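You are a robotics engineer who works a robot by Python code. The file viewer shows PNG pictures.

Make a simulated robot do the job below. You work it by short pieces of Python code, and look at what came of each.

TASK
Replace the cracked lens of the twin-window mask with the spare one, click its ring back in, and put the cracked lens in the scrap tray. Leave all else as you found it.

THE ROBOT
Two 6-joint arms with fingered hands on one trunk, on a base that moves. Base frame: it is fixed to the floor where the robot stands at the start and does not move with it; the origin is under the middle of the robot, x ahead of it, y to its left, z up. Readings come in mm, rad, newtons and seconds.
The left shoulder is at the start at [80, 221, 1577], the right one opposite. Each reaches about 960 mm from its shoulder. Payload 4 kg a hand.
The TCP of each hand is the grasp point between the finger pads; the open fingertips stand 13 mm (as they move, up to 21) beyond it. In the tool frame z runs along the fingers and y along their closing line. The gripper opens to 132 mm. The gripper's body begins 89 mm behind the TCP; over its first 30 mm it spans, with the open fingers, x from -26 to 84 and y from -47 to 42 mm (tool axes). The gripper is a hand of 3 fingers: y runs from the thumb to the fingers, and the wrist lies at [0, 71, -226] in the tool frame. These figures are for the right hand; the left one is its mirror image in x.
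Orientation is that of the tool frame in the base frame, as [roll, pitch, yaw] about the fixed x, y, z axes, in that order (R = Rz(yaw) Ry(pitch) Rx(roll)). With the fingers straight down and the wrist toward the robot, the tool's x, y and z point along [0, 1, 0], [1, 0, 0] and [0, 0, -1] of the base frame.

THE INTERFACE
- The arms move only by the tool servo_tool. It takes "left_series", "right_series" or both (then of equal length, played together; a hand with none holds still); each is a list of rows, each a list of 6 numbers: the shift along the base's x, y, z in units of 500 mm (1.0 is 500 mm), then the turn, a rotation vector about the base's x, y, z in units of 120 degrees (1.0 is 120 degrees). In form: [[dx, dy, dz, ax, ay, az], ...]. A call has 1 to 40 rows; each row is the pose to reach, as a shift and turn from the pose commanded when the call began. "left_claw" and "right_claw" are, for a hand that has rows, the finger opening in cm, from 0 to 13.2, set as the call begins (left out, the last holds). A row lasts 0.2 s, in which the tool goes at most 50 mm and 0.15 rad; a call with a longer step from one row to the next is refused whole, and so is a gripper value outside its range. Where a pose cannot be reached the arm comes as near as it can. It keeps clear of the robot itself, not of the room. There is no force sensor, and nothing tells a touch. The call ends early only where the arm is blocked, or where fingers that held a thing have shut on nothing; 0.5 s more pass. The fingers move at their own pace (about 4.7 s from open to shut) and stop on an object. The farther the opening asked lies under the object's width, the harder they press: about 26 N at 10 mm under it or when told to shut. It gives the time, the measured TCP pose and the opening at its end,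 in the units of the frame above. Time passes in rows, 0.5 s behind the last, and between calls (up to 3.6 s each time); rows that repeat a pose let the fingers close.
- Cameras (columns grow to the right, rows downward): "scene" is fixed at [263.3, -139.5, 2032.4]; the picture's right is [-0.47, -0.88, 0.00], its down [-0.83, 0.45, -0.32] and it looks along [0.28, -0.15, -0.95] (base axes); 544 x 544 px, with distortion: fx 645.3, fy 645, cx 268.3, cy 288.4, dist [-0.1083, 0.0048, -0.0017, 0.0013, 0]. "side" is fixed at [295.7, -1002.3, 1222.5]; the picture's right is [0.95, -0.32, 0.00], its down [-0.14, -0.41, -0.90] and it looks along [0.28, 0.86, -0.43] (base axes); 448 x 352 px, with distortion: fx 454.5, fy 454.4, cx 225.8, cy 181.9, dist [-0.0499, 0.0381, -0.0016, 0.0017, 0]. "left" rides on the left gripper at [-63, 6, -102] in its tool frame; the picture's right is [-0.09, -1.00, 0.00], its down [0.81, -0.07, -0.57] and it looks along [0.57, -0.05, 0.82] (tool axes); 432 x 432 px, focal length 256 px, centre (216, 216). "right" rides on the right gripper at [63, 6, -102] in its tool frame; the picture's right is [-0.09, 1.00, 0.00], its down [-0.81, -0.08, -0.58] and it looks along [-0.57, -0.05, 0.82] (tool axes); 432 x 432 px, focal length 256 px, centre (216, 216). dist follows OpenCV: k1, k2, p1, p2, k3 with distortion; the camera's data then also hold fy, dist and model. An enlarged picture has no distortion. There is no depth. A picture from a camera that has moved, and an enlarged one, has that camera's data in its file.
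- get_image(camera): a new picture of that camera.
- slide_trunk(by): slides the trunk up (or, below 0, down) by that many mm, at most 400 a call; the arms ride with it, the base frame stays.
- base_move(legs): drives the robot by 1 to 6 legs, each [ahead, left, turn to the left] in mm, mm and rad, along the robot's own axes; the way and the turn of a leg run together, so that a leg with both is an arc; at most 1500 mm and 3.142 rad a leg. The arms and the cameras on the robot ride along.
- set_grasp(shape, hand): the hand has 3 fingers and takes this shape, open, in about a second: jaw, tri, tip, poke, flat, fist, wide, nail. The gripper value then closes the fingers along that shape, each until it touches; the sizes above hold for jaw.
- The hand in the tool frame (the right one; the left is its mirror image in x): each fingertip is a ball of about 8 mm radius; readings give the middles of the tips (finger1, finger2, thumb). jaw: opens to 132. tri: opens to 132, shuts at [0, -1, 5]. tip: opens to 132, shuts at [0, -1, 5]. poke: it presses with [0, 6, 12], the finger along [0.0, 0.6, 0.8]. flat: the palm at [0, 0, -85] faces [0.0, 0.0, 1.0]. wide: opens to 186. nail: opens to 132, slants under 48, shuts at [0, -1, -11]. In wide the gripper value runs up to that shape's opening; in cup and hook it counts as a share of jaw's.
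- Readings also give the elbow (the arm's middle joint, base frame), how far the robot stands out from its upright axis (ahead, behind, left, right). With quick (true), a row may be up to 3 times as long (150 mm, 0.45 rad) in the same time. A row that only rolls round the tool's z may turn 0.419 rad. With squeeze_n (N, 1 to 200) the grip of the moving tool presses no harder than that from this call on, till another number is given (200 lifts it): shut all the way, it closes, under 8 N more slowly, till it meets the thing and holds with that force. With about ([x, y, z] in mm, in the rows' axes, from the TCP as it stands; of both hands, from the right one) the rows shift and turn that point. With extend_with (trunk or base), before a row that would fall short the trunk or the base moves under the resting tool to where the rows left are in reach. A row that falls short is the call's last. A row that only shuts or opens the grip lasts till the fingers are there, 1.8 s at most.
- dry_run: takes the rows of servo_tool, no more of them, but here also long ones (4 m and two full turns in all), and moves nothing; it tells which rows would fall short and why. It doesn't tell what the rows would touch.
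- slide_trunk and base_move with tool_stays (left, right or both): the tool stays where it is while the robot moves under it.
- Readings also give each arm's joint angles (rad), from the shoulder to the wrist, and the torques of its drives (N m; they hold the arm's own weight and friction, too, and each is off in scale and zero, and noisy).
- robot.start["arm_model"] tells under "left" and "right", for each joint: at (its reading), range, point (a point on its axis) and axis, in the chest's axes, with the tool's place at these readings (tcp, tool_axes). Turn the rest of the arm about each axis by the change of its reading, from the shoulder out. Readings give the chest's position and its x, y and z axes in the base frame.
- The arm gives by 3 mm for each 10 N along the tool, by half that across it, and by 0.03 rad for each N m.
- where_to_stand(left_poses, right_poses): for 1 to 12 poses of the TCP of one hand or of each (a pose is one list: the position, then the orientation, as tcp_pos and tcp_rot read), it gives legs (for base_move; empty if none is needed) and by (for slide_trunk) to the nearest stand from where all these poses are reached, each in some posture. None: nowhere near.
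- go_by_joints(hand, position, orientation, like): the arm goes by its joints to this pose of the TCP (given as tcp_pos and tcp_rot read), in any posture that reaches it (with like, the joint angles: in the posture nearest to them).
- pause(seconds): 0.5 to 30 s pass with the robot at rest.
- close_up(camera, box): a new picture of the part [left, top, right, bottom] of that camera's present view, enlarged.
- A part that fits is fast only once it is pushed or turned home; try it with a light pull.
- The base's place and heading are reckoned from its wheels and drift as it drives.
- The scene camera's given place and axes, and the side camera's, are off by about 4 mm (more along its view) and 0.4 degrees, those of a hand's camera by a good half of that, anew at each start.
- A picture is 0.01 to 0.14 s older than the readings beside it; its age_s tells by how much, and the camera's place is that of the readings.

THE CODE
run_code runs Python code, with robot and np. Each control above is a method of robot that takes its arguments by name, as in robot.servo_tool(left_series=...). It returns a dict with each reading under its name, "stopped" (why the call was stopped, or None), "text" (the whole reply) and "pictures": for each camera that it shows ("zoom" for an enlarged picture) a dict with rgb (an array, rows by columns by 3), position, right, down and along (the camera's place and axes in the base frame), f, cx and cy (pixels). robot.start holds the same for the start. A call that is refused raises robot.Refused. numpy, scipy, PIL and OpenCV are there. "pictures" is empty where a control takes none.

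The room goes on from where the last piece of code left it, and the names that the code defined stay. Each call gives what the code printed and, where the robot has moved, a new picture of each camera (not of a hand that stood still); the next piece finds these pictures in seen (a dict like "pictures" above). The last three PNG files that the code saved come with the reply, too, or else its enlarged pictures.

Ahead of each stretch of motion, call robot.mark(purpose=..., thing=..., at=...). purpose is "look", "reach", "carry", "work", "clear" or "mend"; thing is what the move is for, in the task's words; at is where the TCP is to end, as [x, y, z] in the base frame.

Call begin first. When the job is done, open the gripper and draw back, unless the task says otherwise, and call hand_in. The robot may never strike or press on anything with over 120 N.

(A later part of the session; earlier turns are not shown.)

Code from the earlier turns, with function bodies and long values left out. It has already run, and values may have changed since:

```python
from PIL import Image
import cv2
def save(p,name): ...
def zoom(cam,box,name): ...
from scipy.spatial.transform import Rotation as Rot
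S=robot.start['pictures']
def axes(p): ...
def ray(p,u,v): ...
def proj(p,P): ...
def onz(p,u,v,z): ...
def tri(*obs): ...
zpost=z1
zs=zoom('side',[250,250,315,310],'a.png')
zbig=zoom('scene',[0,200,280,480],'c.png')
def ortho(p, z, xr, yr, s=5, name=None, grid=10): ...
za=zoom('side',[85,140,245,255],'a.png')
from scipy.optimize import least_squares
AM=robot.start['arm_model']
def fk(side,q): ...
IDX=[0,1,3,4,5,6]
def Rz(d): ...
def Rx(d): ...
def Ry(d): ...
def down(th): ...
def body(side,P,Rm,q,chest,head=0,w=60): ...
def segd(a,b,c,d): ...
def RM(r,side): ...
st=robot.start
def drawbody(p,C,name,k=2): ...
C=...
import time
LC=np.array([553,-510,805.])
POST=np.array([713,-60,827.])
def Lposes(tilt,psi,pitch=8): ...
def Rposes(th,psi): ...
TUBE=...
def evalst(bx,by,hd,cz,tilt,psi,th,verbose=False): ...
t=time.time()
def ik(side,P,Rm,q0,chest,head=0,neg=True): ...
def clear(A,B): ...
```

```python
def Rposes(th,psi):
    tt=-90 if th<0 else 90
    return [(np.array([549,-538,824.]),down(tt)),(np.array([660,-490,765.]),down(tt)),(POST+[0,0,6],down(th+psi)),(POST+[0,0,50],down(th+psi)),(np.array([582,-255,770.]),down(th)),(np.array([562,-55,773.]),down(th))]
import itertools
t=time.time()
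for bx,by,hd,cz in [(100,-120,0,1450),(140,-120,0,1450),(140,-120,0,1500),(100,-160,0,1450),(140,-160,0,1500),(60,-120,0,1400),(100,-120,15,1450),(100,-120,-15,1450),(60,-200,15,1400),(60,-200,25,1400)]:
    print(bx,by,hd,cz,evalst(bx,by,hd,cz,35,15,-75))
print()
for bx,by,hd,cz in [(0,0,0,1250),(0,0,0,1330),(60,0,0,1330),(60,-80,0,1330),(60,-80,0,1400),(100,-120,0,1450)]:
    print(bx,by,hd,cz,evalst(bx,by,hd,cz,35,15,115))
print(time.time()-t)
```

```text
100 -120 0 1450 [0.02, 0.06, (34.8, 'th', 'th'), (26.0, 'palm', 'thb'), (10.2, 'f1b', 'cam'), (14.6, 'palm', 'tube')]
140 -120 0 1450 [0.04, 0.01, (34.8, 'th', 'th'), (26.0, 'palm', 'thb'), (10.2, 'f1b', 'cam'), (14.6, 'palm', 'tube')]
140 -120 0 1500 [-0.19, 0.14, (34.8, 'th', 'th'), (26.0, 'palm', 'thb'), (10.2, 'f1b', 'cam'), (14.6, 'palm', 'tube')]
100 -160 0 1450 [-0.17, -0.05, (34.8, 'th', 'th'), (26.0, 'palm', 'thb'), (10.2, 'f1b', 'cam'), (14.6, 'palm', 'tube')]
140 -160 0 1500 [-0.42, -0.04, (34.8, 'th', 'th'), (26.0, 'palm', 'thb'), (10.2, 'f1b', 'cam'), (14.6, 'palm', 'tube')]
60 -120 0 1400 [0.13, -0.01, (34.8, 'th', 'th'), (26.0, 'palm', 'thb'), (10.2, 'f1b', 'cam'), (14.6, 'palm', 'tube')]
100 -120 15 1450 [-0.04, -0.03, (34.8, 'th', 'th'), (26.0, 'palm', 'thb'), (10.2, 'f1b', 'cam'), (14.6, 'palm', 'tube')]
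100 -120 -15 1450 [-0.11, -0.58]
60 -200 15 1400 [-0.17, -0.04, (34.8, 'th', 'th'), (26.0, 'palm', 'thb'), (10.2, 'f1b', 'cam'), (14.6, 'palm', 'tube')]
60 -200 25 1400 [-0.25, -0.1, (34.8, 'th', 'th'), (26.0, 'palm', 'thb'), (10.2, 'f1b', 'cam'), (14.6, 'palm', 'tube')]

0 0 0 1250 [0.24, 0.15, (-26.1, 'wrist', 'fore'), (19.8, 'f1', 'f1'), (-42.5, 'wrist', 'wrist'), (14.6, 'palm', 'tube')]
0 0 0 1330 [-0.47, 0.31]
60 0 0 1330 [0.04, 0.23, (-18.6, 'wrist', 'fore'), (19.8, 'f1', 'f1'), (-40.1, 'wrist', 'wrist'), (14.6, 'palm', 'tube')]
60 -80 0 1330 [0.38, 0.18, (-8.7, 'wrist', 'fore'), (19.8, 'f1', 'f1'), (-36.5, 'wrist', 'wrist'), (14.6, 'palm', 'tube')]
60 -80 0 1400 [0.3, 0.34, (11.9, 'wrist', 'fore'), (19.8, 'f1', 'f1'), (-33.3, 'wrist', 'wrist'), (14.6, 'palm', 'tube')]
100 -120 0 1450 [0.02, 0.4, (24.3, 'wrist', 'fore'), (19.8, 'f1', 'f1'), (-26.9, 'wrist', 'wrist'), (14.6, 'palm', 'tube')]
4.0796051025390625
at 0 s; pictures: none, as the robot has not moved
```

```python
for tilt,psi,pitch in itertools.product((28,33,38),(5,10,15),(4,8)):
    LP=Lposes(tilt,psi,pitch);RP=Rposes(-65,psi)
    BL=[body('left',P,R,None,0,0,90) for P,R in LP];BR=[body('right',P,R,None,0,0,68) for P,R in RP]
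    print(tilt,psi,pitch,clear(BL[3],BR[2]),clear(BL[3],BR[5]),clear(BL[3],TUBE))
zcam=zoom('scene',[140,335,230,425],'a.png')
drawbody(zcam,body('left',st['left_tcp_pos'],RM(st,'left'),None,0,0,132),'a.png',1)
drawbody(za,body('right',st['right_tcp_pos'],RM(st,'right'),None,0,0,132),'b.png',2)
```

```text
28 5 4 (15.6, 'palm', 'thb') (10.3, 'f1b', 'cam') (-3.2, 'cam', 'tube')
28 5 8 (15.7, 'palm', 'thb') (9.6, 'f1b', 'cam') (1.2, 'cam', 'tube')
28 10 4 (15.6, 'palm', 'thb') (3.5, 'f1b', 'cam') (10.6, 'cam', 'tube')
28 10 8 (15.7, 'palm', 'thb') (2.3, 'f1b', 'cam') (15.1, 'cam', 'tube')
28 15 4 (15.6, 'palm', 'thb') (-3.4, 'f1b', 'cam') (19.1, 'palm', 'tube')
28 15 8 (15.7, 'palm', 'thb') (-5.0, 'f1b', 'cam') (24.8, 'palm', 'tube')
33 5 4 (24.2, 'palm', 'thb') (14.4, 'f1b', 'cam') (-4.0, 'cam', 'tube')
33 5 8 (24.1, 'palm', 'thb') (14.4, 'f1b', 'cam') (-0.2, 'cam', 'tube')
33 10 4 (24.2, 'palm', 'thb') (7.6, 'f1b', 'cam') (3.0, 'palm', 'tube')
33 10 8 (24.1, 'palm', 'thb') (7.3, 'f1b', 'cam') (8.3, 'palm', 'tube')
33 15 4 (24.2, 'palm', 'thb') (0.8, 'f1b', 'cam') (11.3, 'palm', 'tube')
33 15 8 (24.1, 'palm', 'thb') (0.2, 'f1b', 'cam') (17.4, 'palm', 'tube')
38 5 4 (25.6, 'f1', 'th') (18.4, 'f1b', 'cam') (-13.4, 'palm', 'tube')
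38 5 8 (27.3, 'f1', 'th') (19.1, 'f1b', 'cam') (-8.9, 'palm', 'tube')
38 10 4 (25.6, 'f1', 'th') (12.0, 'f1b', 'cam') (-5.0, 'palm', 'tube')
38 10 8 (27.3, 'f1', 'th') (12.4, 'f1b', 'cam') (0.6, 'palm', 'tube')
38 15 4 (25.6, 'f1', 'th') (5.4, 'f1b', 'cam') (4.7, 'palm', 'tube')
38 15 8 (27.3, 'f1', 'th') (5.7, 'f1b', 'cam') (10.9, 'palm', 'tube')
at 0 s; pictures: a.png, b.png
```

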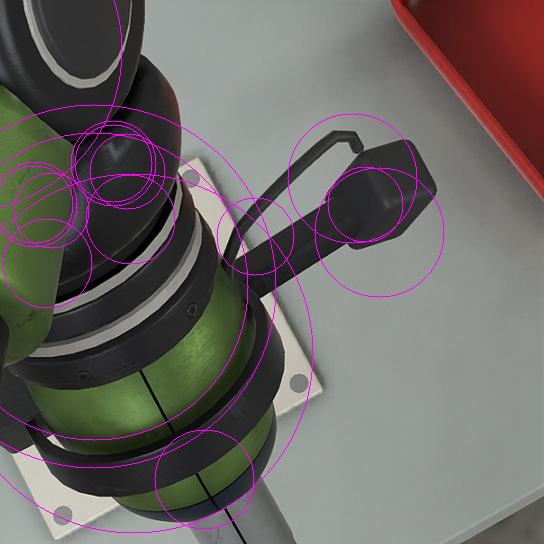

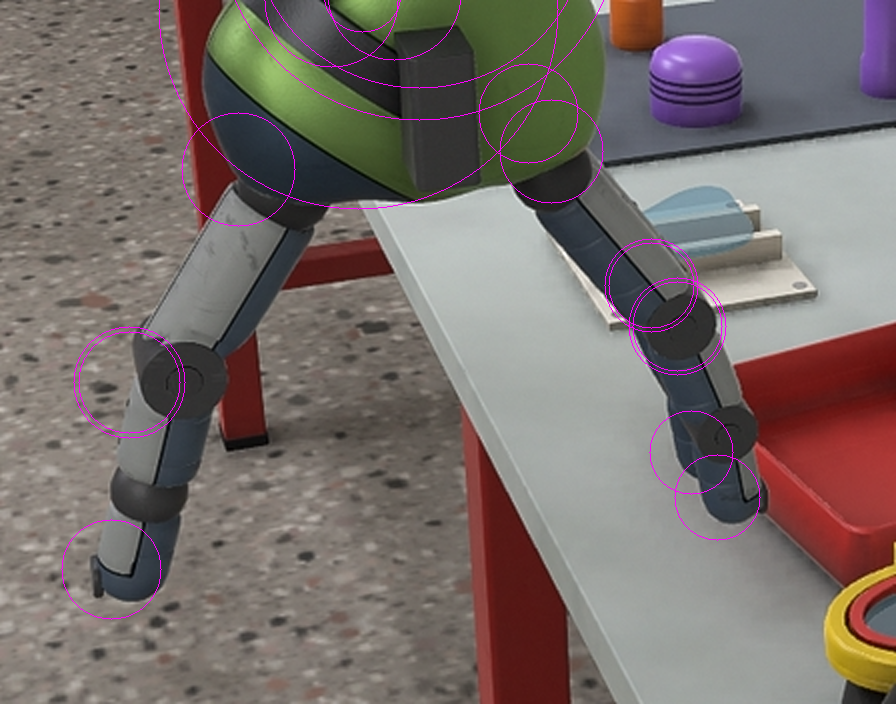

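```python
def ev2(bx,by,hd,cz,tilt,psi,verbose=False):
    ch=np.array([bx+4,by-2,cz]);hd=np.radians(hd)
    LP=Lposes(tilt,psi)+[(POST+[0,0,6],down(122+psi)),(POST+[0,0,50],down(122+psi)),(np.array([582,-255,768.]),down(122)),(np.array([565,-52,773.]),down(122))]
    RP=[(np.array([549,-538,824.]),down(-90)),(np.array([549,-538,870.]),down(-90)),(np.array([600,-640,880.]),down(-90))]
    out=[];BL=[];BR=[]
    for sd,PP,B,q in(('left',LP,BL,[-.5,.5,0,1,0,-.5,-2.5]),('right',RP,BR,[.2,.5,0,1,.7,-1.2,1])):
        ms=[]
        for P,Rm in PP:
            q,e,m=ik(sd,P,Rm,q,ch,hd);ms.append(min(m-e/50,abs(q[5])));B.append(body(sd,P,Rm,q,ch,hd,100 if sd=='left' else 25))
            if verbose:print(sd,P,q,round(e,1))
        out.append(round(float(min(ms)),2))
    return out+[clear(BL[0],BR[0]),clear(BL[3],TUBE)]
for a in [(0,0,0,1300),(0,-100,0,1300),(40,-120,0,1350),(60,-120,0,1400),(80,-100,0,1420),(100,-120,0,1420),(100,-100,0,1450),(120,-100,0,1450),(80,-80,10,1420)]:
    print(a,ev2(*a,22,22))
print(ev2(100,-90,0,1440,22,22,True))
```

```text
(0, 0, 0, 1300) [-2.82, -0.22, (27.8, 'neck', 'elb'), (45.2, 'palm', 'tube')]
(0, -100, 0, 1300) [-1.12, -0.22, (27.9, 'wrist', 'elb'), (45.2, 'palm', 'tube')]
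(40, -120, 0, 1350) [-1.32, -0.18, (28.3, 'wrist', 'elb'), (45.2, 'palm', 'tube')]
(60, -120, 0, 1400) [-1.42, -0.11, (32.7, 'palm', 'thb'), (45.2, 'palm', 'tube')]
(80, -100, 0, 1420) [-1.3, -0.11, (29.9, 'wrist', 'elb'), (45.2, 'palm', 'tube')]
(100, -120, 0, 1420) [-1.38, -0.12, (26.3, 'wrist', 'elb'), (45.2, 'palm', 'tube')]
(100, -100, 0, 1450) [-1.33, -0.06, (30.9, 'wrist', 'elb'), (45.2, 'palm', 'tube')]
(120, -100, 0, 1450) [-1.27, -0.09, (24.6, 'wrist', 'elb'), (45.2, 'palm', 'tube')]
(80, -80, 10, 1420) [-1.24, -0.17, (18.7, 'wrist', 'elb'), (45.2, 'palm', 'tube')]
left [ 542. -463.  798.] [-1.094  0.806  0.     0.212 -1.189 -0.591 -1.035] 4.1
left [ 542. -463.  878.] [-1.096  0.575  0.     0.895 -0.755 -0.864 -1.605] 0.0
left [685.194 -20.543 900.   ] [-0.281  0.041  0.     1.726 -0.295 -0.902 -2.284] 0.0
left [685.194 -20.543 805.   ] [-0.281  0.054  0.     1.433 -0.393 -0.638 -2.149] 0.0
left [713. -60. 833.] [-0.304  0.325  0.     1.241  0.261 -0.914 -3.556] 0.0
left [713. -60. 877.] [-0.304  0.319  0.     1.378  0.239 -1.041 -3.517] 0.0
left [ 582. -255.  768.] [-0.731  0.339  0.     1.027  0.279 -0.709 -3.573] 0.0
left [565. -52. 773.] [-0.405 -0.017  0.     1.522  0.356 -0.951 -3.802] 21.8
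right [ 549. -538.  824.] [ 0.68   0.255  0.     1.313  0.578 -1.987  1.016] 0.0
right [ 549. -538.  870.] [ 0.68   0.249  0.     1.455  0.617 -2.099  1.102] 0.0
right [ 600. -640.  880.] [ 0.762  0.582  0.     0.972  0.541 -2.018  0.931] 0.0
[-1.24, -0.09, (26.2, 'wrist', 'elb'), (45.2, 'palm', 'tube')]
at 0 s; pictures: none, as the robot has not moved
```

```python
def ev2(bx,by,hd,cz,tilt,psi,verbose=False,th=-60):
    ch=np.array([bx+4,by-2,cz]);hd=np.radians(hd)
    LP=Lposes(tilt,psi)+[(POST+[0,0,6],down(th+psi)),(POST+[0,0,40],down(th+psi)),(np.array([582,-255,768.]),down(th)),(np.array([565,-52,773.]),down(th)),(np.array([565,-52,830.]),down(th))]
    RP=[(np.array([549,-538,824.]),down(-90)),(np.array([549,-538,855.]),down(-90)),(np.array([600,-640,860.]),down(-90))]
    out=[];BL=[];BR=[]
    for sd,PP,B,q in(('left',LP,BL,[-.5,.5,0,1,0,-.5,-2.5]),('right',RP,BR,[.2,.5,0,1,.7,-1.2,1])):
        ms=[]
        for P,Rm in PP:
            q,e,m=ik(sd,P,Rm,q,ch,hd);ms.append(min(m-e/50,abs(q[5])));B.append(body(sd,P,Rm,q,ch,hd,100 if sd=='left' else 25))
            if verbose:print(sd,P,q,round(e,1))
        out.append((round(float(min(ms)),2),int(np.argmin(ms))))
    return out+[clear(BL[0],BR[0]),clear(BL[3],TUBE)]
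for a in [(100,-120,0,1420),(100,-120,0,1450),(120,-140,0,1450),(140,-140,0,1480),(140,-180,0,1500),(100,-180,0,1480),(100,-220,0,1480),(120,-220,0,1500),(100,-160,-10,1480),(100,-160,10,1480)]:
    print(a,ev2(*a,22,18))
print(ev2(110,-180,0,1480,22,18,True))
```

```text
(100, -120, 0, 1420) [(-1.61, 8), (-0.09, 1), (26.3, 'wrist', 'elb'), (38.7, 'cam', 'tube')]
(100, -120, 0, 1450) [(-1.37, 8), (-0.02, 1), (32.7, 'palm', 'thb'), (38.7, 'cam', 'tube')]
(120, -140, 0, 1450) [(-1.64, 8), (-0.03, 1), (32.7, 'palm', 'thb'), (38.7, 'cam', 'tube')]
(140, -140, 0, 1480) [(-1.56, 8), (0.02, 1), (32.7, 'palm', 'thb'), (38.7, 'cam', 'tube')]
(140, -180, 0, 1500) [(-1.54, 8), (0.1, 2), (32.7, 'palm', 'thb'), (38.7, 'cam', 'tube')]
(100, -180, 0, 1480) [(-1.36, 8), (0.1, 1), (32.7, 'palm', 'thb'), (38.7, 'cam', 'tube')]
(100, -220, 0, 1480) [(-1.49, 8), (0.12, 2), (32.7, 'palm', 'thb'), (38.7, 'cam', 'tube')]
(120, -220, 0, 1500) [(-1.49, 8), (0.14, 2), (32.7, 'palm', 'thb'), (38.7, 'cam', 'tube')]
(100, -160, -10, 1480) [(-1.69, 8), (0.14, 1), (32.7, 'palm', 'thb'), (38.7, 'cam', 'tube')]
(100, -160, 10, 1480) [(-0.88, 8), (0.02, 1), (32.7, 'palm', 'thb'), (38.7, 'cam', 'tube')]
left [ 542. -463.  798.] [-1.03   0.402  0.     0.81  -0.932 -0.644 -1.386] 0.0
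left [ 542. -463.  878.] [-1.03   0.308  0.     1.198 -0.698 -0.847 -1.702] 0.0
left [688.015 -18.7   900.   ] [-0.025 -0.014  0.     1.672  0.037 -0.751 -2.701] 0.0
left [688.015 -18.7   805.   ] [-0.025  0.029  0.     1.343  0.057 -0.465 -2.724] 0.0
left [713. -60. 833.] [-0.251  0.848  0.     0.211 -0.305 -1.678 -0.417] 5.0
left [713. -60. 867.] [-0.252  0.717  0.     0.572 -0.322 -1.915 -0.492] 0.0
left [ 582. -255.  768.] [-0.696  0.743  0.     0.211 -0.222 -1.577 -0.281] 12.6
left [565. -52. 773.] [-0.368  0.746  0.     0.035 -0.421 -1.549 -0.502] 46.5
left [565. -52. 830.] [-0.37   0.817  0.     0.035 -0.42  -1.715 -0.553] 72.7
right [ 549. -538.  824.] [ 0.526  0.1    0.     1.398  0.615 -1.842  1.11 ] 0.0
right [ 549. -538.  855.] [ 0.526  0.088  0.     1.503  0.633 -1.918  1.167] 0.0
right [ 600. -640.  860.] [ 0.648  0.38   0.     1.12   0.575 -1.912  1.005] 0.0
[(-1.45, 8), (0.09, 1), (32.7, 'palm', 'thb'), (38.7, 'cam', 'tube')]
at 0 s; pictures: none, as the robot has not moved
```

```python
_ik=ik
def ik(side,P,Rm,q0,chest,head=0,neg=True):
    q0=np.array(q0,float).copy()
    if q0[3]<.7:q0[3]=1.;q0[1]=.4
    return _ik(side,P,Rm,q0,chest,head,neg)
res=[]
for a in itertools.product((60,100,140),(-60,-120,-180,-240),(-10,0,10),(1380,1420,1460,1500)):
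    o=ev2(*a,22,16);res.append((min(o[0][0],o[1][0]),a,o))
res.sort(key=lambda r:-r[0])
for r in res[:10]:print(r)
print(ev2(*res[0][1],22,16,True))
```

```text
(0.02, (100, -180, -10, 1500), [(0.02, 8), (0.21, 1), (32.7, 'palm', 'thb'), (33.4, 'cam', 'tube')])
(-0.03, (140, -180, 0, 1500), [(-0.03, 6), (0.1, 2), (32.7, 'palm', 'thb'), (33.4, 'cam', 'tube')])
(-0.04, (140, -180, -10, 1500), [(-0.04, 5), (0.16, 1), (32.7, 'palm', 'thb'), (33.4, 'cam', 'tube')])
(-0.05, (60, -180, -10, 1460), [(-0.05, 8), (0.16, 1), (32.7, 'palm', 'thb'), (33.4, 'cam', 'tube')])
(-0.05, (140, -240, 10, 1460), [(-0.05, 3), (-0.04, 2), (32.7, 'palm', 'thb'), (33.4, 'cam', 'tube')])
(-0.07, (60, -240, 0, 1420), [(-0.07, 8), (0.04, 2), (32.7, 'palm', 'thb'), (33.4, 'cam', 'tube')])
(-0.07, (100, -180, 0, 1460), [(-0.07, 8), (0.05, 1), (32.7, 'palm', 'thb'), (33.4, 'cam', 'tube')])
(-0.07, (140, -120, -10, 1500), [(-0.07, 6), (0.11, 1), (32.7, 'palm', 'thb'), (33.4, 'cam', 'tube')])
(-0.07, (140, -180, 10, 1460), [(-0.07, 8), (-0.06, 2), (28.4, 'wrist', 'elb'), (33.4, 'cam', 'tube')])
(-0.08, (100, -240, 10, 1420), [(-0.08, 8), (-0.08, 2), (32.7, 'palm', 'thb'), (33.4, 'cam', 'tube')])
left [ 542. -463.  798.] [-0.888  0.33   0.     0.857 -0.971 -0.654 -1.323] 0.0
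left [ 542. -463.  878.] [-0.887  0.233  0.     1.244 -0.734 -0.847 -1.644] 0.0
left [689.471 -17.853 900.   ] [ 0.21  -0.076  0.     1.68   0.154 -0.706 -2.85 ] 0.0
left [689.471 -17.853 805.   ] [ 0.21  -0.019  0.     1.335  0.246 -0.424 -2.957] 0.0
left [713. -60. 833.] [-0.064  0.676  0.     0.474 -0.338 -1.769 -0.49 ] 0.0
left [713. -60. 867.] [-0.064  0.58   0.     0.758 -0.357 -1.945 -0.556] 0.0
left [ 582. -255.  768.] [-0.531  0.697  0.     0.211 -0.217 -1.558 -0.266] 5.9
left [565. -52. 773.] [-0.169  0.138  0.     1.136 -0.444 -1.821 -0.693] 0.0
left [565. -52. 830.] [-0.169  0.085  0.     1.377 -0.473 -1.989 -0.78 ] 0.0
right [ 549. -538.  824.] [ 0.277  0.228  0.     1.172  0.625 -1.72   1.113] 0.0
right [ 549. -538.  855.] [ 0.277  0.206  0.     1.295  0.637 -1.801  1.173] 0.0
right [ 600. -640.  860.] [ 0.404  0.528  0.     0.823  0.579 -1.75   0.98 ] 0.0
[(0.02, 8), (0.21, 1), (32.7, 'palm', 'thb'), (33.4, 'cam', 'tube')]
at 0 s; pictures: none, as the robot has not moved
```

```python
def intervals(bx,by,hd,tilt=22,psi=18,th=-60,mg=.08):
    LP=Lposes(tilt,psi)+[(POST+[0,0,6],down(th+psi)),(POST+[0,0,35],down(th+psi)),(np.array([582,-255,768.]),down(-95)),(np.array([565,-52,773.]),down(th)),(np.array([565,-52,810.]),down(th))]
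    RP=[(np.array([549,-538,824.]),down(-90)),(np.array([549,-538,855.]),down(-90)),(np.array([600,-640,860.]),down(-90))]
    Q=[[-1,.3,0,1,-.8,-.7,-1.5]]*2+[[0,0,0,1.5,0,-.6,-2.7]]*2+[[-.2,.4,0,.9,-.3,-1.8,-.5]]*5+[[.4,.2,0,1.2,.6,-1.8,1.1]]*3
    out=[]
    for i,((P,Rm),q0) in enumerate(zip(LP+RP,Q)):
        ok=[]
        for cz in range(1300,1590,15):
            q,e,m=ik('left' if i<9 else 'right',P,Rm,q0,np.array([bx+4,by-2,cz]),np.radians(hd))
            if e<.5 and m>mg and q[3]>.3 and q[5]<-.25: ok.append(cz)
        out.append((min(ok),max(ok)) if ok else None)
    return out
for a in [(100,-180,-10),(100,-220,-5),(80,-240,0),(60,-240,0),(120,-240,0),(80,-270,0)]: print(a,intervals(*a))
```

```text
(100, -180, -10) [(1300, 1540), (1300, 1585), (1300, 1585), (1300, 1540), (1480, 1495), (1510, 1525), (1405, 1510), (1465, 1585), (1510, 1585), (1420, 1585), (1450, 1585), (1450, 1540)]
(100, -220, -5) [(1300, 1555), (1300, 1585), (1300, 1510), (1300, 1420), (1465, 1480), (1495, 1510), (1390, 1510), (1450, 1585), (1495, 1585), (1420, 1585), (1450, 1585), (1465, 1585)]
(80, -240, 0) [(1300, 1540), (1300, 1585), (1300, 1480), (1300, 1375), (1420, 1435), (1450, 1465), (1360, 1495), (1435, 1555), (1480, 1585), (1405, 1585), (1435, 1585), (1450, 1585)]
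(60, -240, 0) [(1300, 1540), (1300, 1585), (1300, 1480), (1300, 1390), None, (1420, 1420), (1360, 1465), (1435, 1540), (1465, 1570), (1405, 1585), (1435, 1585), (1450, 1570)]
(120, -240, 0) [(1300, 1570), (1300, 1585), (1300, 1465), (1300, 1360), (1465, 1495), (1495, 1525), (1390, 1525), (1450, 1585), (1495, 1585), (1420, 1585), (1450, 1585), (1480, 1585)]
(80, -270, 0) [(1300, 1570), (1300, 1585), (1300, 1360), None, (1420, 1435), (1450, 1465), (1360, 1510), (1420, 1555), (1465, 1585), (1390, 1585), (1420, 1585), (1450, 1585)]
at 0 s; pictures: none, as the robot has not moved
```

```python
def lensR(th,lean=6): return down(th)@Ry(lean)
print(lensR(-62)@np.array([68,6,-109]),down(-62)@np.array([68,6,-109]))
def RP3(th,psi,lean=6):
    return [(np.array([549,-538,824.]),down(-90)),(np.array([549,-538,850.]),down(-90)),(np.array([650,-540,765.]),down(-90)),(POST+[0,0,6],lensR(th+psi,lean)),(POST+[0,0,40],lensR(th+psi,lean)),(np.array([582,-255,768.]),lensR(th,lean)),(np.array([565,-52,773.]),lensR(th,lean)),(np.array([565,-52,810.]),lensR(th,lean))]
for tilt,psi in [(28,10),(30,10),(30,12),(33,12),(26,10),(26,12)]:
    LP=Lposes(tilt,psi);RP=RP3(-62,psi)
    BL=[body('left',P,R,None,0,0,90) for P,R in LP];BR=[body('right',P,R,None,0,0,68) for P,R in RP]
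    print(tilt,psi,clear(BL[3],BR[3]),clear(BL[3],BR[6]),clear(BL[3],BR[7]),clear(BL[3],TUBE))
def intervals(bx,by,hd,tilt=30,psi=12,th=-62,mg=.08):
    LP=Lposes(tilt,psi);RP=RP3(th,psi)
    Q=[[-1,.3,0,1,-.8,-.7,-1.5]]*2+[[0,0,0,1.5,0,-.6,-2.7]]*2+[[.4,.2,0,1.2,.6,-1.8,1.1]]*3+[[-.4,.4,0,1.2,.6,-1.8,1.4]]*5
    out=[]
    for i,((P,Rm),q0) in enumerate(zip(LP+RP,Q)):
        ok=[]
        for cz in range(1300,1590,15):
            q,e,m=ik('left' if i<4 else 'right',P,Rm,q0,np.array([bx+4,by-2,cz]),np.radians(hd))
            if e<.5 and m>mg and q[3]>.3 and q[5]<-.25: ok.append(cz)
        out.append((min(ok),max(ok)) if ok else None)
    return out
for a in [(100,-100,0),(130,-100,0),(130,-130,0),(130,-80,-10),(110,-60,-10)]: print(a,intervals(*a))
```

```text
[ 52.468  21.103 115.511] [ 62.857  26.626 109.   ]
28 10 (19.9, 'palm', 'thb') (10.1, 'f1b', 'cam') (21.5, 'palm', 'cam') (15.1, 'cam', 'tube')
30 10 (23.3, 'palm', 'thb') (12.0, 'f1b', 'cam') (25.1, 'palm', 'cam') (13.4, 'palm', 'tube')
30 12 (23.3, 'palm', 'thb') (8.9, 'f1b', 'cam') (21.4, 'palm', 'cam') (16.6, 'palm', 'tube')
33 12 (25.6, 'f1', 'th') (11.8, 'f1b', 'cam') (26.9, 'palm', 'cam') (11.8, 'palm', 'tube')
26 10 (16.5, 'palm', 'thb') (8.4, 'f1b', 'cam') (18.1, 'palm', 'cam') (15.8, 'cam', 'tube')
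26 12 (16.5, 'palm', 'thb') (5.5, 'f1b', 'cam') (14.5, 'palm', 'cam') (21.2, 'cam', 'tube')
(100, -100, 0) [(1300, 1450), (1300, 1525), (1300, 1570), (1300, 1480), (1465, 1585), (1495, 1585), (1345, 1450), (1300, 1465), (1330, 1495), (1360, 1570), (1300, 1555), (1300, 1585)]
(130, -100, 0) [(1300, 1465), (1300, 1540), (1300, 1585), (1300, 1480), (1480, 1585), (1510, 1585), (1360, 1480), (1315, 1495), (1345, 1525), (1360, 1585), (1300, 1585), (1300, 1585)]
(130, -130, 0) [(1300, 1495), (1300, 1570), (1300, 1510), (1300, 1420), (1480, 1585), (1510, 1585), (1360, 1495), (1300, 1480), (1315, 1525), (1345, 1585), (1300, 1570), (1300, 1585)]
(130, -80, -10) [(1300, 1480), (1300, 1555), (1300, 1585), (1300, 1510), (1465, 1570), (1495, 1585), (1330, 1435), (1300, 1450), (1330, 1480), (1360, 1570), (1300, 1555), (1300, 1585)]
(110, -60, -10) [(1300, 1450), (1300, 1525), (1300, 1585), (1300, 1510), (1450, 1555), (1480, 1570), (1315, 1390), (1300, 1435), (1330, 1465), (1375, 1555), (1300, 1540), (1300, 1585)]
at 0 s; pictures: none, as the robot has not moved
```

```python
def score(bx,by,hd,cz,tilt=30,psi=11,th=-62,verbose=False):
    LP=Lposes(tilt,psi);RP=RP3(th,psi);RP[2]=(np.array([640,-520,765.]),down(-90))
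    Q=[[-1,.3,0,1,-.8,-.7,-1.5]]*2+[[0,0,0,1.5,0,-.6,-2.7]]*2+[[.4,.2,0,1.2,.6,-1.8,1.1]]*3+[[-.4,.4,0,1.2,.6,-1.8,1.4]]*5
    ms=[];B=[]
    ch=np.array([bx+4,by-2,cz])
    for i,((P,Rm),q0) in enumerate(zip(LP+RP,Q)):
        sd='left' if i<4 else 'right'
        q,e,m=ik(sd,P,Rm,q0,ch,np.radians(hd));ms.append(min(m-e/50,(q[3]-.25)/3))
        if verbose:print(sd,P,q,round(e,1));B.append(body(sd,P,Rm,q,ch,np.radians(hd),90 if i<4 else 60))
    if verbose:print(clear(B[0],B[4]),clear(B[3],B[7]),clear(B[3],B[10]))
    return round(float(min(ms)),3),int(np.argmin(ms))
res=[(score(*a),a) for a in itertools.product((130,150),(-90,-110,-130),(-12,-8,-4,0),(1460,1475,1490))]
res.sort(reverse=True)
for r in res[:8]:print(r)
score(*res[0][1],verbose=True)
def row(P0,R_0,P,Rm):
    return list((np.array(P)-P0)/500)+list(Rot.from_matrix(Rm@R_0.T).as_rotvec()/np.radians(120))
sh=np.array([-130,100,110.])
PL,RL=Lposes(30,11)[3];PR,RR=RP3(-62,11)[6]
l0=(np.array(st['left_tcp_pos']),RM(st,'left'));r0=(np.array(st['right_tcp_pos']),RM(st,'right'))
Ls=[row(*l0,[540,50,950],down(-90)),row(*l0,PL+sh,RL),row(*l0,PL+sh,RL),row(*l0,PL+sh,RL)]
Rs=[row(*r0,[430,-440,900],down(-62)),row(*r0,[450,-200,900],RR),row(*r0,PR+sh,RR),row(*r0,POST+sh+[0,0,6],lensR(-51))]
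print(robot.dry_run(left_series=Ls,right_series=Rs)['text'])
```

```text
((0.025, 6), (150, -90, -8, 1490))
((0.024, 5), (130, -90, -4, 1475))
((0.02, 5), (150, -90, -8, 1475))
((0.01, 5), (130, -90, -8, 1460))
((0.01, 5), (130, -110, 0, 1475))
((0.007, 5), (150, -110, -4, 1475))
((0.005, 5), (150, -90, -12, 1460))
((-0.003, 5), (150, -90, -4, 1475))
left [ 542. -463.  798.] [-1.058  0.558  0.     0.461 -1.282 -0.596 -0.812] 0.0
left [ 542. -463.  878.] [-1.057  0.371  0.     1.034 -0.864 -0.786 -1.348] 0.0
left [693.234 -15.962 900.   ] [ 0.009 -0.167  0.     1.758  0.221 -0.644 -2.767] 0.0
left [693.234 -15.962 805.   ] [ 0.01  -0.109  0.     1.418  0.37  -0.373 -2.936] 0.0
right [ 549. -538.  824.] [ 0.552  0.222  0.     1.211  0.546 -1.878  0.929] 0.0
right [ 549. -538.  850.] [ 0.552  0.206  0.     1.31   0.562 -1.949  0.975] 0.0
right [ 640. -520.  765.] [ 0.412  0.645  0.     0.326  0.587 -1.418  0.793] 0.0
right [713. -60. 833.] [-0.478  0.73   0.     0.401  0.703 -1.374  0.961] 0.0
right [713. -60. 867.] [-0.478  0.617  0.     0.721  0.688 -1.532  1.094] 0.0
right [ 582. -255.  768.] [-0.118  0.101  0.     1.193  0.645 -1.6    0.939] 0.0
right [565. -52. 773.] [-0.615  0.186  0.     1.101  0.738 -1.286  1.304] 0.0
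right [565. -52. 810.] [-0.615  0.148  0.     1.265  0.718 -1.38   1.39 ] 0.0
(36.4, 'th', 'th') (24.4, 'palm', 'thb') (10.4, 'f1b', 'cam')
left hand would fall short: row 1 (row 1: joint 5 at its end (1 is at the shoulder); short by 112.0 mm and 1.274 rad; another posture of the arm reaches the last pose; with extend_with the robot looks for a place from which the rows are in reach)
right hand would fall short: row 1, 2, 3 (row 1: joint 5 at its end (1 is at the shoulder); short by 53.0 mm and 1.012 rad; the last pose is in reach with the trunk moved by -150.0 mm; with extend_with the robot looks for a place from which the rows are in reach)
left fingertips at the last pose, as now bent (base frame): [[490.0, 79.0, 895.0], [493.0, 59.0, 907.0], [636.0, 97.0, 923.0]]
right fingertips at the last pose, as now bent (base frame): [[639.0, -9.0, 940.0], [621.0, -24.0, 938.0], [536.0, 99.0, 940.0]]
at 0 s; pictures: scene, side
```

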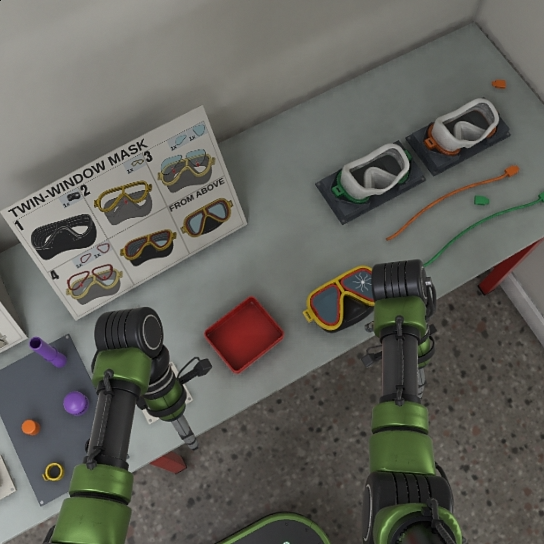

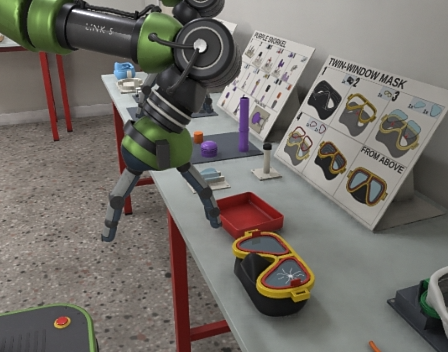

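```python
Ls=[row(*l0,[560,50,880],down(-90)),row(*l0,PL+sh,RL),row(*l0,PL+sh,RL),row(*l0,PL+sh,RL),row(*l0,PL+sh,RL)]
Rs=[row(*r0,[500,-440,870],down(-62)),row(*r0,[520,-200,870],RR),row(*r0,POST+sh+[0,0,6],lensR(-51)),row(*r0,PR+sh+[0,-80,0],RR),row(*r0,PR+sh,RR)]
print(robot.dry_run(left_series=Ls,right_series=Rs)['text'])
```

```text
right hand would fall short: row 1 (row 1: joint 5 at its end (1 is at the shoulder); short by 110.0 mm and 0.942 rad; no clear posture reaches the last pose from here; it does with the base 100.0 mm ahead and 0.0 to the left; it does with the tool turned by [0.122, -0.227, 0.0] rad about the base axes; with extend_with the robot looks for a place from which the rows are in reach)
left fingertips at the last pose, as now bent (base frame): [[490.0, 79.0, 895.0], [493.0, 59.0, 907.0], [636.0, 97.0, 923.0]]
right fingertips at the last pose, as now bent (base frame): [[481.0, -11.0, 880.0], [460.0, -22.0, 878.0], [400.0, 115.0, 880.0]]
at 0 s; pictures: scene, side
```

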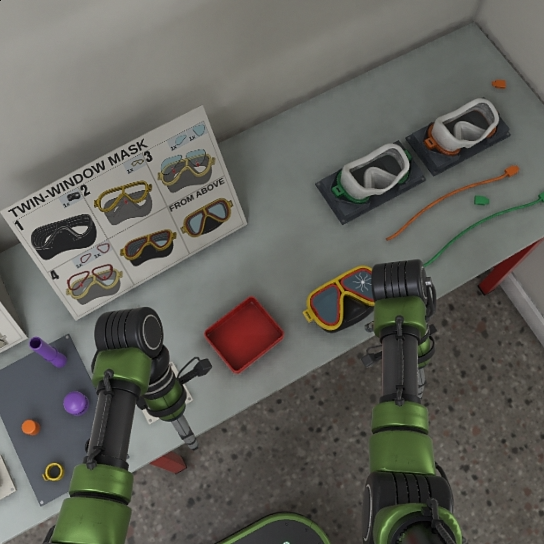

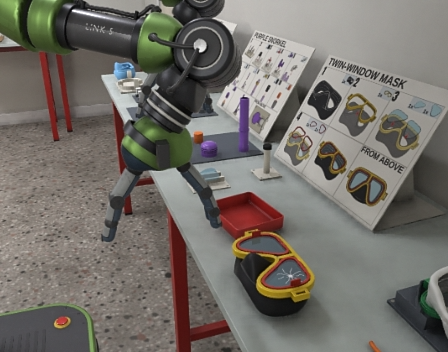

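```python
robot.mark(purpose='reach',thing='twin-window mask',at=[542,-463,798])
hd=np.radians(-5)
leg=Rot.from_euler('z',-hd/2).apply([138,-95,0])
r=robot.base_move(legs=[[float(leg[0]),float(leg[1]),float(hd)]])
print(r['text'])
last=r
```

```text
clock: 2.0
left_tcp_pos: [617.8, -217.1, 942.9]
left_tcp_rot: [-3.138, -0.004, 1.479]
left_gripper_width: 132.0
left_shape: jaw
left_fingertips: [[-11.9, 73.9, 4.6], [12.1, 73.7, 5.1], [0.3, -75.4, 3.9]]
left_joint angles: [-0.557, 0.56, 0.0, 0.803, 0.374, -1.957, 0.592]
left_joint torques: [-0.62, 17.93, 0.59, 6.03, 0.32, -0.55, -0.13]
left_elbow: [421.6, -24.4, 1278.1]
right_tcp_pos: [476.3, -594.3, 897.8]
right_tcp_rot: [-3.139, -0.005, 1.479]
right_gripper_width: 131.9
right_shape: jaw
right_fingertips: [[12.8, 73.0, 5.5], [-11.5, 73.8, 4.6], [-0.2, -75.7, 4.2]]
right_joint angles: [0.581, 0.19, 0.0, 1.23, -0.398, -2.0, -0.641]
right_joint torques: [-0.94, 7.84, 0.24, 3.94, -0.26, -0.57, 0.08]
right_elbow: [282.4, -389.6, 1216.5]
trunk travel left (down, up): [-829.0, 11.0]
robot x, y, heading: [139.2, -94.6, -0.093]
stands out: [625.0, 290.0, 315.0, 521.0]
chest position: [144.2, -99.8, 1577.4]
chest axes: [[0.9958, -0.0912, -0.0041], [0.0912, 0.9958, 0.0027], [0.0038, -0.003, 1.0]]
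at 2 s; pictures: scene, right, left, side
```

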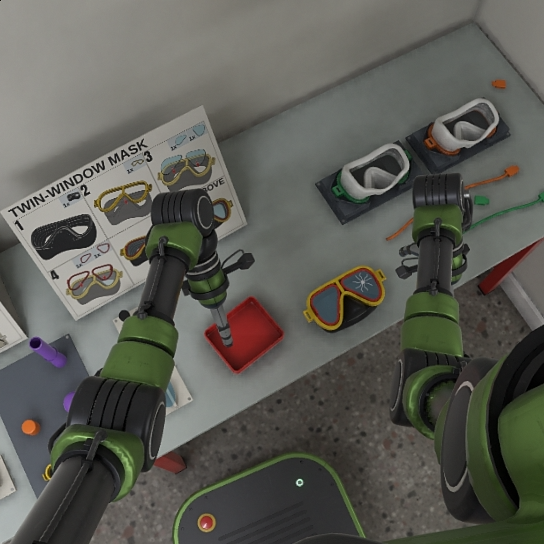

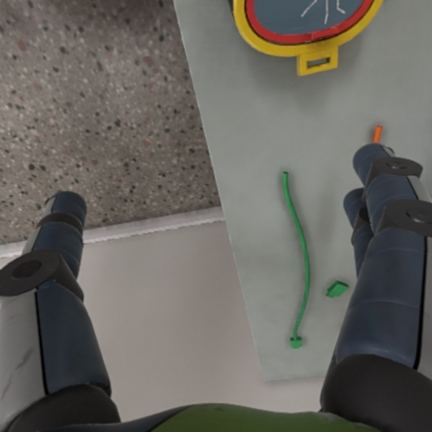

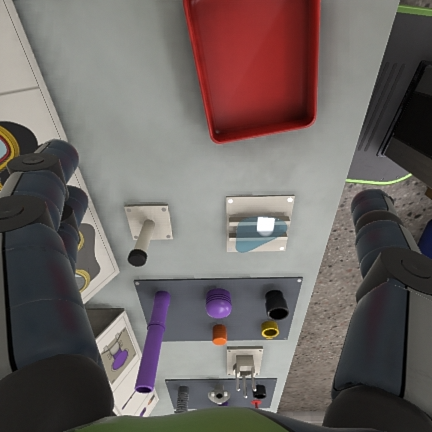

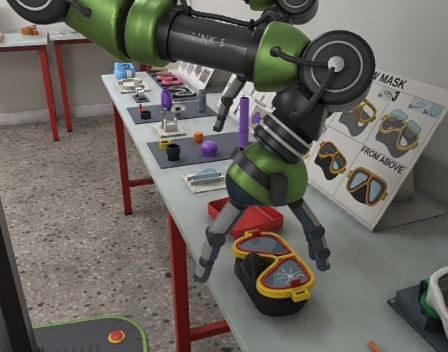

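```python
P1=dict(seen);st1=r
m1=zoom('scene',[300,252,391,343],'a.png')
l1=zoom('left',[110,185,200,275],'b.png')
l1r=zoom('left',[215,182,305,272],'c.png')
r1=zoom('right',[230,0,390,160],'x.png')
s1r=zoom('side',[168,150,243,209],'y.png')
save(m1,'a.png');save(l1,'b.png');save(l1r,'c.png')
```

```text
at 2 s; pictures: a.png, b.png, c.png
```

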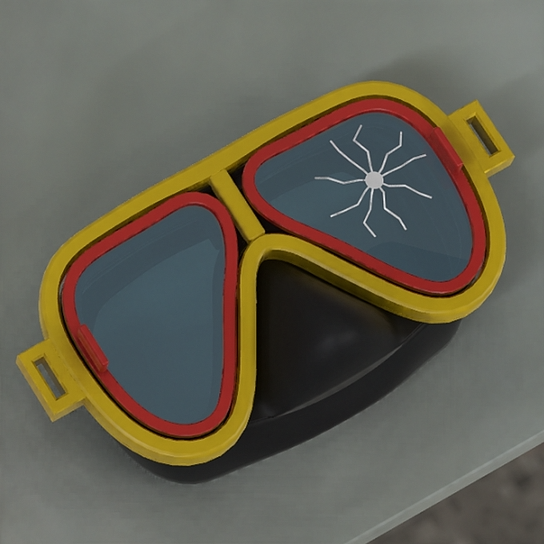

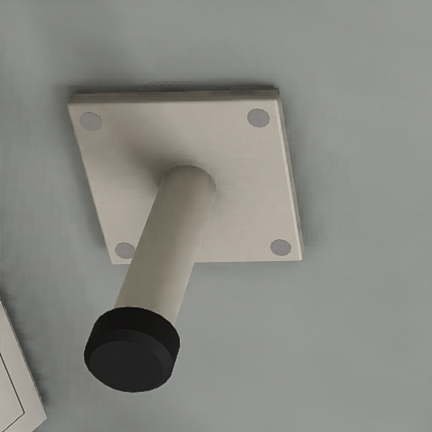

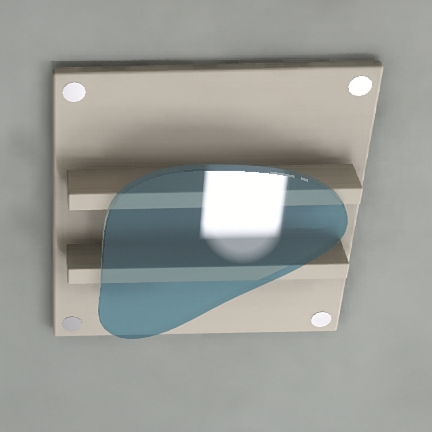

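```python
save(r1,'a.png');save(s1r,'b.png');ortho(m1,810,(480,600),(-570,-365),5,'c.png');
```

```text
at 2 s; pictures: a.png, b.png, c.png
```

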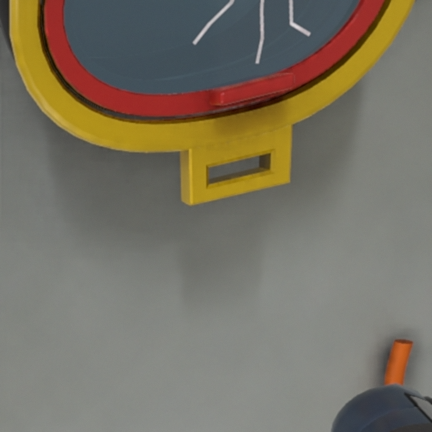

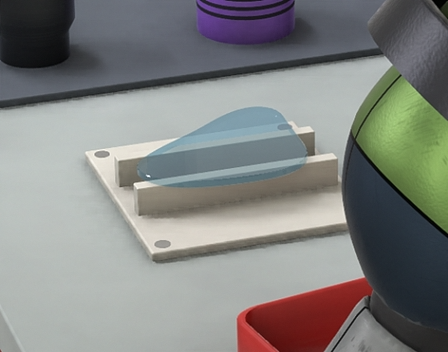

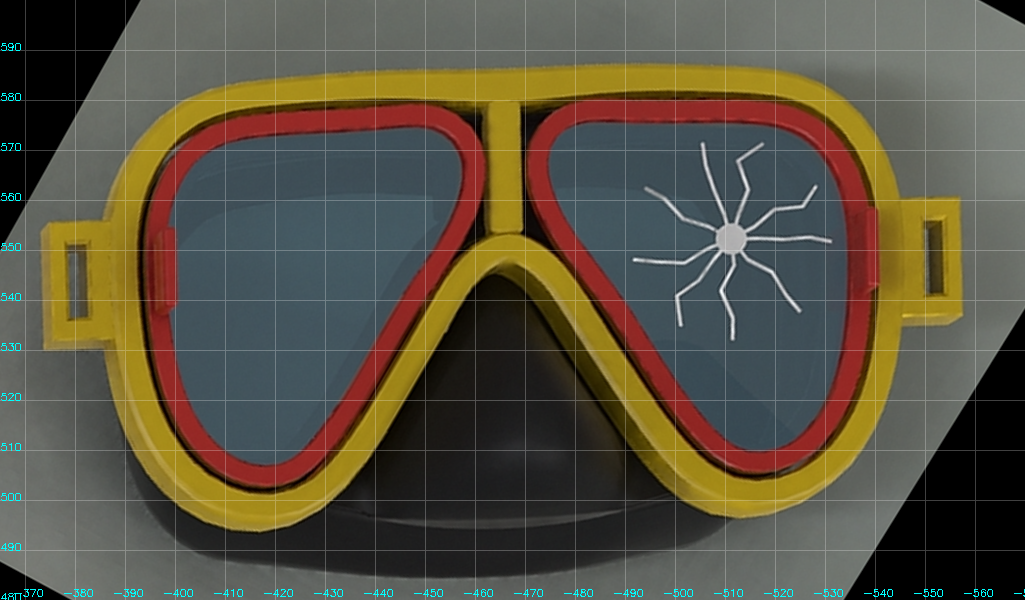

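```python
print('lug R near',onz(r1,190,205,807),onz(m1,514,157,807),onz(zs,295,276,807),tri((r1,190,205),(m1,514,157),(zs,295,276)))
print('lug R far',onz(r1,291,181,807),onz(m1,477,100,807),onz(zs,384,252,807))
print('post screws',[onz(l1,*uv,757).round(1) for uv in [(90.5,121),(258,117.5),(280.5,247),(125,250)]])
print('rack screws',[onz(l1r,*uv,756.5).round(1) for uv in [(74,92),(360,86),(321,319),(71.5,324)]])
print('post top',tri((l1,127,366),(zpost,223,94)),onz(l1,127,366,828))
print('tube',tri((P1['left'],144,389),(zbig,77,275)),onz(P1['left'],144,389,905))
from scipy.interpolate import CubicSpline,PchipInterpolator
from scipy.spatial.transform import RotationSpline,Slerp
CMD={s:(np.array(last[s+'_tcp_pos']),RM(last,s)) for s in('left','right')}
def ang(A,B): return np.linalg.norm(Rot.from_matrix(A@B.T).as_rotvec())
def curve(side,wps,step=35,astep=.11):
    W=[CMD[side]]+[(np.array(p,float),R) for p,R in wps]
    d=[max(np.linalg.norm(b[0]-a[0])/step,ang(b[1],a[1])/astep,1e-3) for a,b in zip(W,W[1:])]
    t=np.r_[0,np.cumsum(np.array(d)**.75)];t/=t[-1]
    ps=PchipInterpolator(t,np.array([w[0] for w in W]));rr=Rot.from_matrix(np.array([w[1] for w in W]))
    if len(W)==2: rs=Slerp(t,rr)
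    else:
        qs=rr.as_quat()
        for i in range(1,len(qs)):
            if qs[i]@qs[i-1]<0: qs[i]*=-1
        qi=PchipInterpolator(t,qs);rs=lambda s:Rot.from_quat(qi(s))
    return ps,rs,step,astep
def ease(n):
    u=np.linspace(0,1,201);v=np.minimum(1,np.minimum(u,1-u)/.22+.12);c=np.r_[0,np.cumsum((v[1:]+v[:-1])/2)];return np.clip(np.interp(np.arange(n+1)/n,u,c/c[-1]),0,1)
def plan(L=None,R=None,step=35,astep=.11,nmin=1):
    cv={s:curve(s,w,step,astep) for s,w in(('left',L),('right',R)) if w}
    for n in range(nmin,41):
        s=ease(n);out={};worst=0
        for k,(ps,rs,_,_) in cv.items():
            P=ps(s);M=rs(s).as_matrix();out[k]=list(zip(P[1:],M[1:]))
            worst=max(worst,np.linalg.norm(np.diff(P,axis=0),axis=1).max()/step,max(ang(a,b) for a,b in zip(M,M[1:]))/astep)
        if worst<=1:break
    return out
def chest():
    return np.array(last['chest position']),np.arctan2(last['chest axes'][0][1],last['chest axes'][0][0])
def check(pl,every=0,w={'left':110,'right':70},obst=None):
    ch,h=chest();B={}
    for s in('left','right'):
        q=np.array(last[s+'_joint angles']);B[s]=[];ms=[]
        for i,(P,M) in enumerate(pl.get(s,[CMD[s]])):
            qp=q;q,e,m=ik(s,P,M,q,ch,h);ms.append((round(m-e/50,2),i,round(float(abs(q-qp).max()),2)));B[s].append(body(s,P,M,q,ch,h,w[s]))
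            if every and i%every==0:print(s,i,P.round(),q.round(2),round(e,1))
        if s in pl:
            print(s,'rows',len(ms),'joint margin',min(ms),'max dq',max(m[2] for m in ms),'end q',q.round(2))
            if obst:print(' obstacles',min(clear(b,obst) for b in B[s]))
    n=max(len(B['left']),len(B['right']))
    print('arm gap',min((clear(B['left'][min(i,len(B['left'])-1)],B['right'][min(i,len(B['right'])-1)]),i) for i in range(n)))
    print(robot.dry_run(**{s+'_series':[row(*CMD[s],P,M) for P,M in pl[s]] for s in pl})['text'])
def brief(r):
    print('t',r['clock'],'stopped',r['stopped'],'chest z',r['chest position'][2])
    for s in('left','right'):
        print(s,r[s+'_tcp_pos'],'err',(np.array(r[s+'_tcp_pos'])-CMD[s][0]).round(1),np.degrees(Rot.from_matrix(RM(r,s)@CMD[s][1].T).as_rotvec()).round(2),'w',r[s+'_gripper_width'],'tips',r[s+'_fingertips'],'\n   q',r[s+'_joint angles'],'tq',r[s+'_joint torques'])
def run(pl,hold=0,**kw):
    global last
    a={s+'_series':[[float(x) for x in row(*CMD[s],P,M)] for P,M in pl[s]+[pl[s][-1]]*hold] for s in pl}
    r=robot.servo_tool(**a,**kw);last=r
    for s in pl:CMD[s]=(np.array(pl[s][-1][0]),pl[s][-1][1])
    brief(r)
    ex=[l for l in r['text'].split('\n') if not any(l.startswith(k) for k in('clock','left_','right_','trunk travel','robot x','stands out','chest'))]
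    if ex:print('TEXT:',ex)
    return r
def tips(r,s): return np.array(r[s+'_tcp_pos'])+np.array(r[s+'_fingertips'])@RM(r,s).T
YAW=1.3
RLg=Rz(YAW)@Ry(-8)@Rx(-30)@down(180);PLg=np.array([542,-463,798.])
RRt=down(-90+YAW)
DZ=np.array([0,0,100.])
Lh=PLg-60*RLg[:,2]+DZ
pl=plan(L=[([600,-290,940],Ry(-12)@Rx(-18)@down(-90)),(Lh,RLg)],R=[([535,-585,925],Ry(-7)@down(-48)),([550,-548,950],RRt)],astep=.13)
check(pl,4)
```

```text
lug R near [ 538.899 -561.667  807.   ] [ 537.433 -558.176  807.   ] [ 543.753 -559.37   807.   ] (array([ 539.8, -560.3,  807.3]), [1.6, 3.1, 3.4])
lug R far [ 562.922 -560.909  807.   ] [ 561.027 -557.949  807.   ] [ 568.079 -558.202  807.   ]
post screws [array([735.7, -86.5, 757. ]), array([688.2, -87.6, 757. ]), array([687. , -40.1, 757. ]), array([734.4, -39. , 757. ])]
rack screws [array([ 598.4, -100.4,  756.5]), array([ 519.5, -102.3,  756.5]), array([517.3, -15.8, 756.5]), array([596.3, -13.8, 756.5])]
post top (array([709.8, -68.4, 834.8]), [0.7, 0.7]) [712.101 -61.268 828.   ]
tube (array([712.6, 101.9, 900.6]), [0.4, 0.4]) [710.271  90.645 905.   ]
left 0 [ 618. -218.  943.] [-0.56  0.58  0.    0.75  0.36 -1.93  0.56] 0.0
left 4 [ 617. -226.  942.] [-0.61  0.54  0.    0.84  0.19 -1.95  0.3 ] 0.0
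left 8 [ 613. -245.  940.] [-0.69  0.45  0.    0.99 -0.06 -1.9  -0.1 ] 0.0
left 12 [ 605. -271.  940.] [-0.77  0.39  0.    1.08 -0.27 -1.77 -0.44] 0.0
left 16 [ 596. -302.  940.] [-0.85  0.36  0.    1.11 -0.46 -1.6  -0.71] 0.0
left 20 [ 580. -341.  942.] [-0.94  0.33  0.    1.13 -0.62 -1.38 -0.93] 0.0
left 24 [ 557. -388.  946.] [-1.02  0.3   0.    1.13 -0.76 -1.08 -1.15] 0.0
left 28 [ 538. -426.  949.] [-1.06  0.3   0.    1.1  -0.85 -0.82 -1.32] 0.0
left rows 31 joint margin (0.05, 4, 0.09) max dq 0.11 end q [-1.06  0.3   0.    1.09 -0.87 -0.76 -1.35]
right 0 [ 477. -594.  898.] [ 0.58  0.21  0.    1.19 -0.39 -1.99 -0.63] 0.0
right 4 [ 491. -594.  903.] [ 0.6   0.23  0.    1.18 -0.28 -2.02 -0.51] 0.0
right 8 [ 512. -592.  911.] [ 0.62  0.26  0.    1.17 -0.11 -2.05 -0.28] 0.0
right 12 [ 528. -588.  919.] [ 0.63  0.27  0.    1.18  0.05 -2.07 -0.05] 0.0
right 16 [ 537. -583.  928.] [ 0.63  0.26  0.    1.21  0.2  -2.07  0.19] 0.0
right 20 [ 544. -574.  936.] [ 0.63  0.25  0.    1.25  0.34 -2.06  0.45] 0.0
right 24 [ 549. -561.  943.] [ 0.62  0.23  0.    1.3   0.47 -2.03  0.73] 0.0
right 28 [ 550. -550.  949.] [ 0.61  0.22  0.    1.33  0.55 -2.    0.93] 0.0
right rows 31 joint margin (-0.07, 13, 0.06) max dq 0.07 end q [ 0.61  0.21  0.    1.34  0.56 -1.99  0.97]
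arm gap ((61.4, 'th', 'th'), 30)
right hand would fall short: row 4, 5, 6, 7, 8, 9, 10, 11, 12, 13, 14, 15, 16, 17, 18, 19, 20, 21, 22, 23, 24, 25, 26, 27, 28, 29, 30, 31 (row 4: joint 5 at its end (1 is at the shoulder); short by 4.0 mm and 0.035 rad; another posture of the arm reaches the last pose; with extend_with the robot looks for a place from which the rows are in reach)
left fingertips at the last pose, as now bent (base frame): [[459.0, -424.0, 932.0], [458.0, -445.0, 944.0], [606.0, -431.0, 959.0]]
right fingertips at the last pose, as now bent (base frame): [[561.0, -619.0, 948.0], [537.0, -620.0, 948.0], [546.0, -470.0, 949.0]]
at 2 s; pictures: scene, side
```

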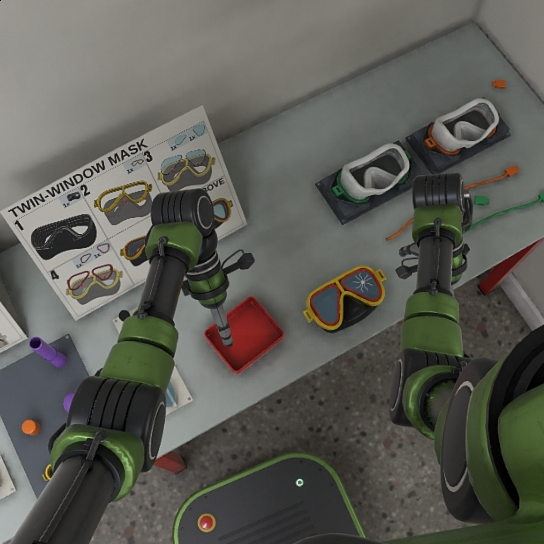

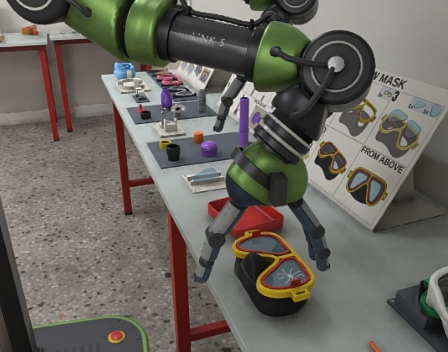

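```python
def dry(pl): return robot.dry_run(**{s+'_series':[[float(x) for x in row(*CMD[s],P,M)] for P,M in pl[s]] for s in pl})['text']
DZ=np.array([0,0,90.])
PLg=np.array([542,-465,798.])
Lh=PLg-55*RLg[:,2]+DZ
pl=plan(L=[([600,-290,938],Ry(-12)@Rx(-18)@down(-90)),(Lh,RLg)],R=[([535,-598,912],Ry(-8)@Rx(-6)@down(-46)),([550,-541,937],RRt)],astep=.13)
check(pl)
if 'fall short' not in dry(pl):
    robot.mark(purpose='reach',thing='twin-window mask and the tab of its ring',at=[542,-465,798])
    run(pl,left_claw=11.4,right_claw=3.0)
```

```text
left rows 31 joint margin (0.05, 3, 0.07) max dq 0.11 end q [-1.07  0.33  0.    1.   -0.92 -0.73 -1.28]
right rows 31 joint margin (0.02, 0, 0.03) max dq 0.07 end q [ 0.59  0.2   0.    1.31  0.55 -1.96  0.96]
arm gap ((52.7, 'th', 'th'), 30)
every row is in reach
left fingertips at the last pose, as now bent (base frame): [[460.0, -428.0, 918.0], [459.0, -449.0, 930.0], [607.0, -435.0, 945.0]]
right fingertips at the last pose, as now bent (base frame): [[561.0, -612.0, 935.0], [537.0, -613.0, 935.0], [546.0, -463.0, 936.0]]
t 9.5 stopped None chest z 1576.6
left [531.9, -433.3, 938.9] err [-2.8  4.4  3.7] [ 0.3   0.25 -0.13] w 114.8 tips [[-12.4, 64.6, 5.2], [12.4, 64.5, 4.5], [-0.1, -66.0, 3.0]] 
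   q [-1.066, 0.316, 0.0, 1.045, -0.887, -0.744, -1.318] tq [-0.73, 15.05, 0.07, 7.79, -0.38, 0.24, -0.07]
right [547.9, -538.8, 940.1] err [-2.1  2.2  3.1] [0.08 0.29 0.36] w 30.5 tips [[11.3, 22.9, 5.1], [-11.5, 23.1, 5.2], [0.2, -23.6, 3.9]] 
   q [0.59, 0.199, 0.0, 1.339, 0.557, -1.977, 0.972] tq [-1.65, 8.16, 0.11, 4.04, 0.47, -0.37, 0.15]
TEXT: ["left joints allow a turn about the tool's z of: [0.698, -5.061]", "right joints allow a turn about the tool's z of: [1.92, 0.0]"]
at 9 s; pictures: scene, right, left, side
```

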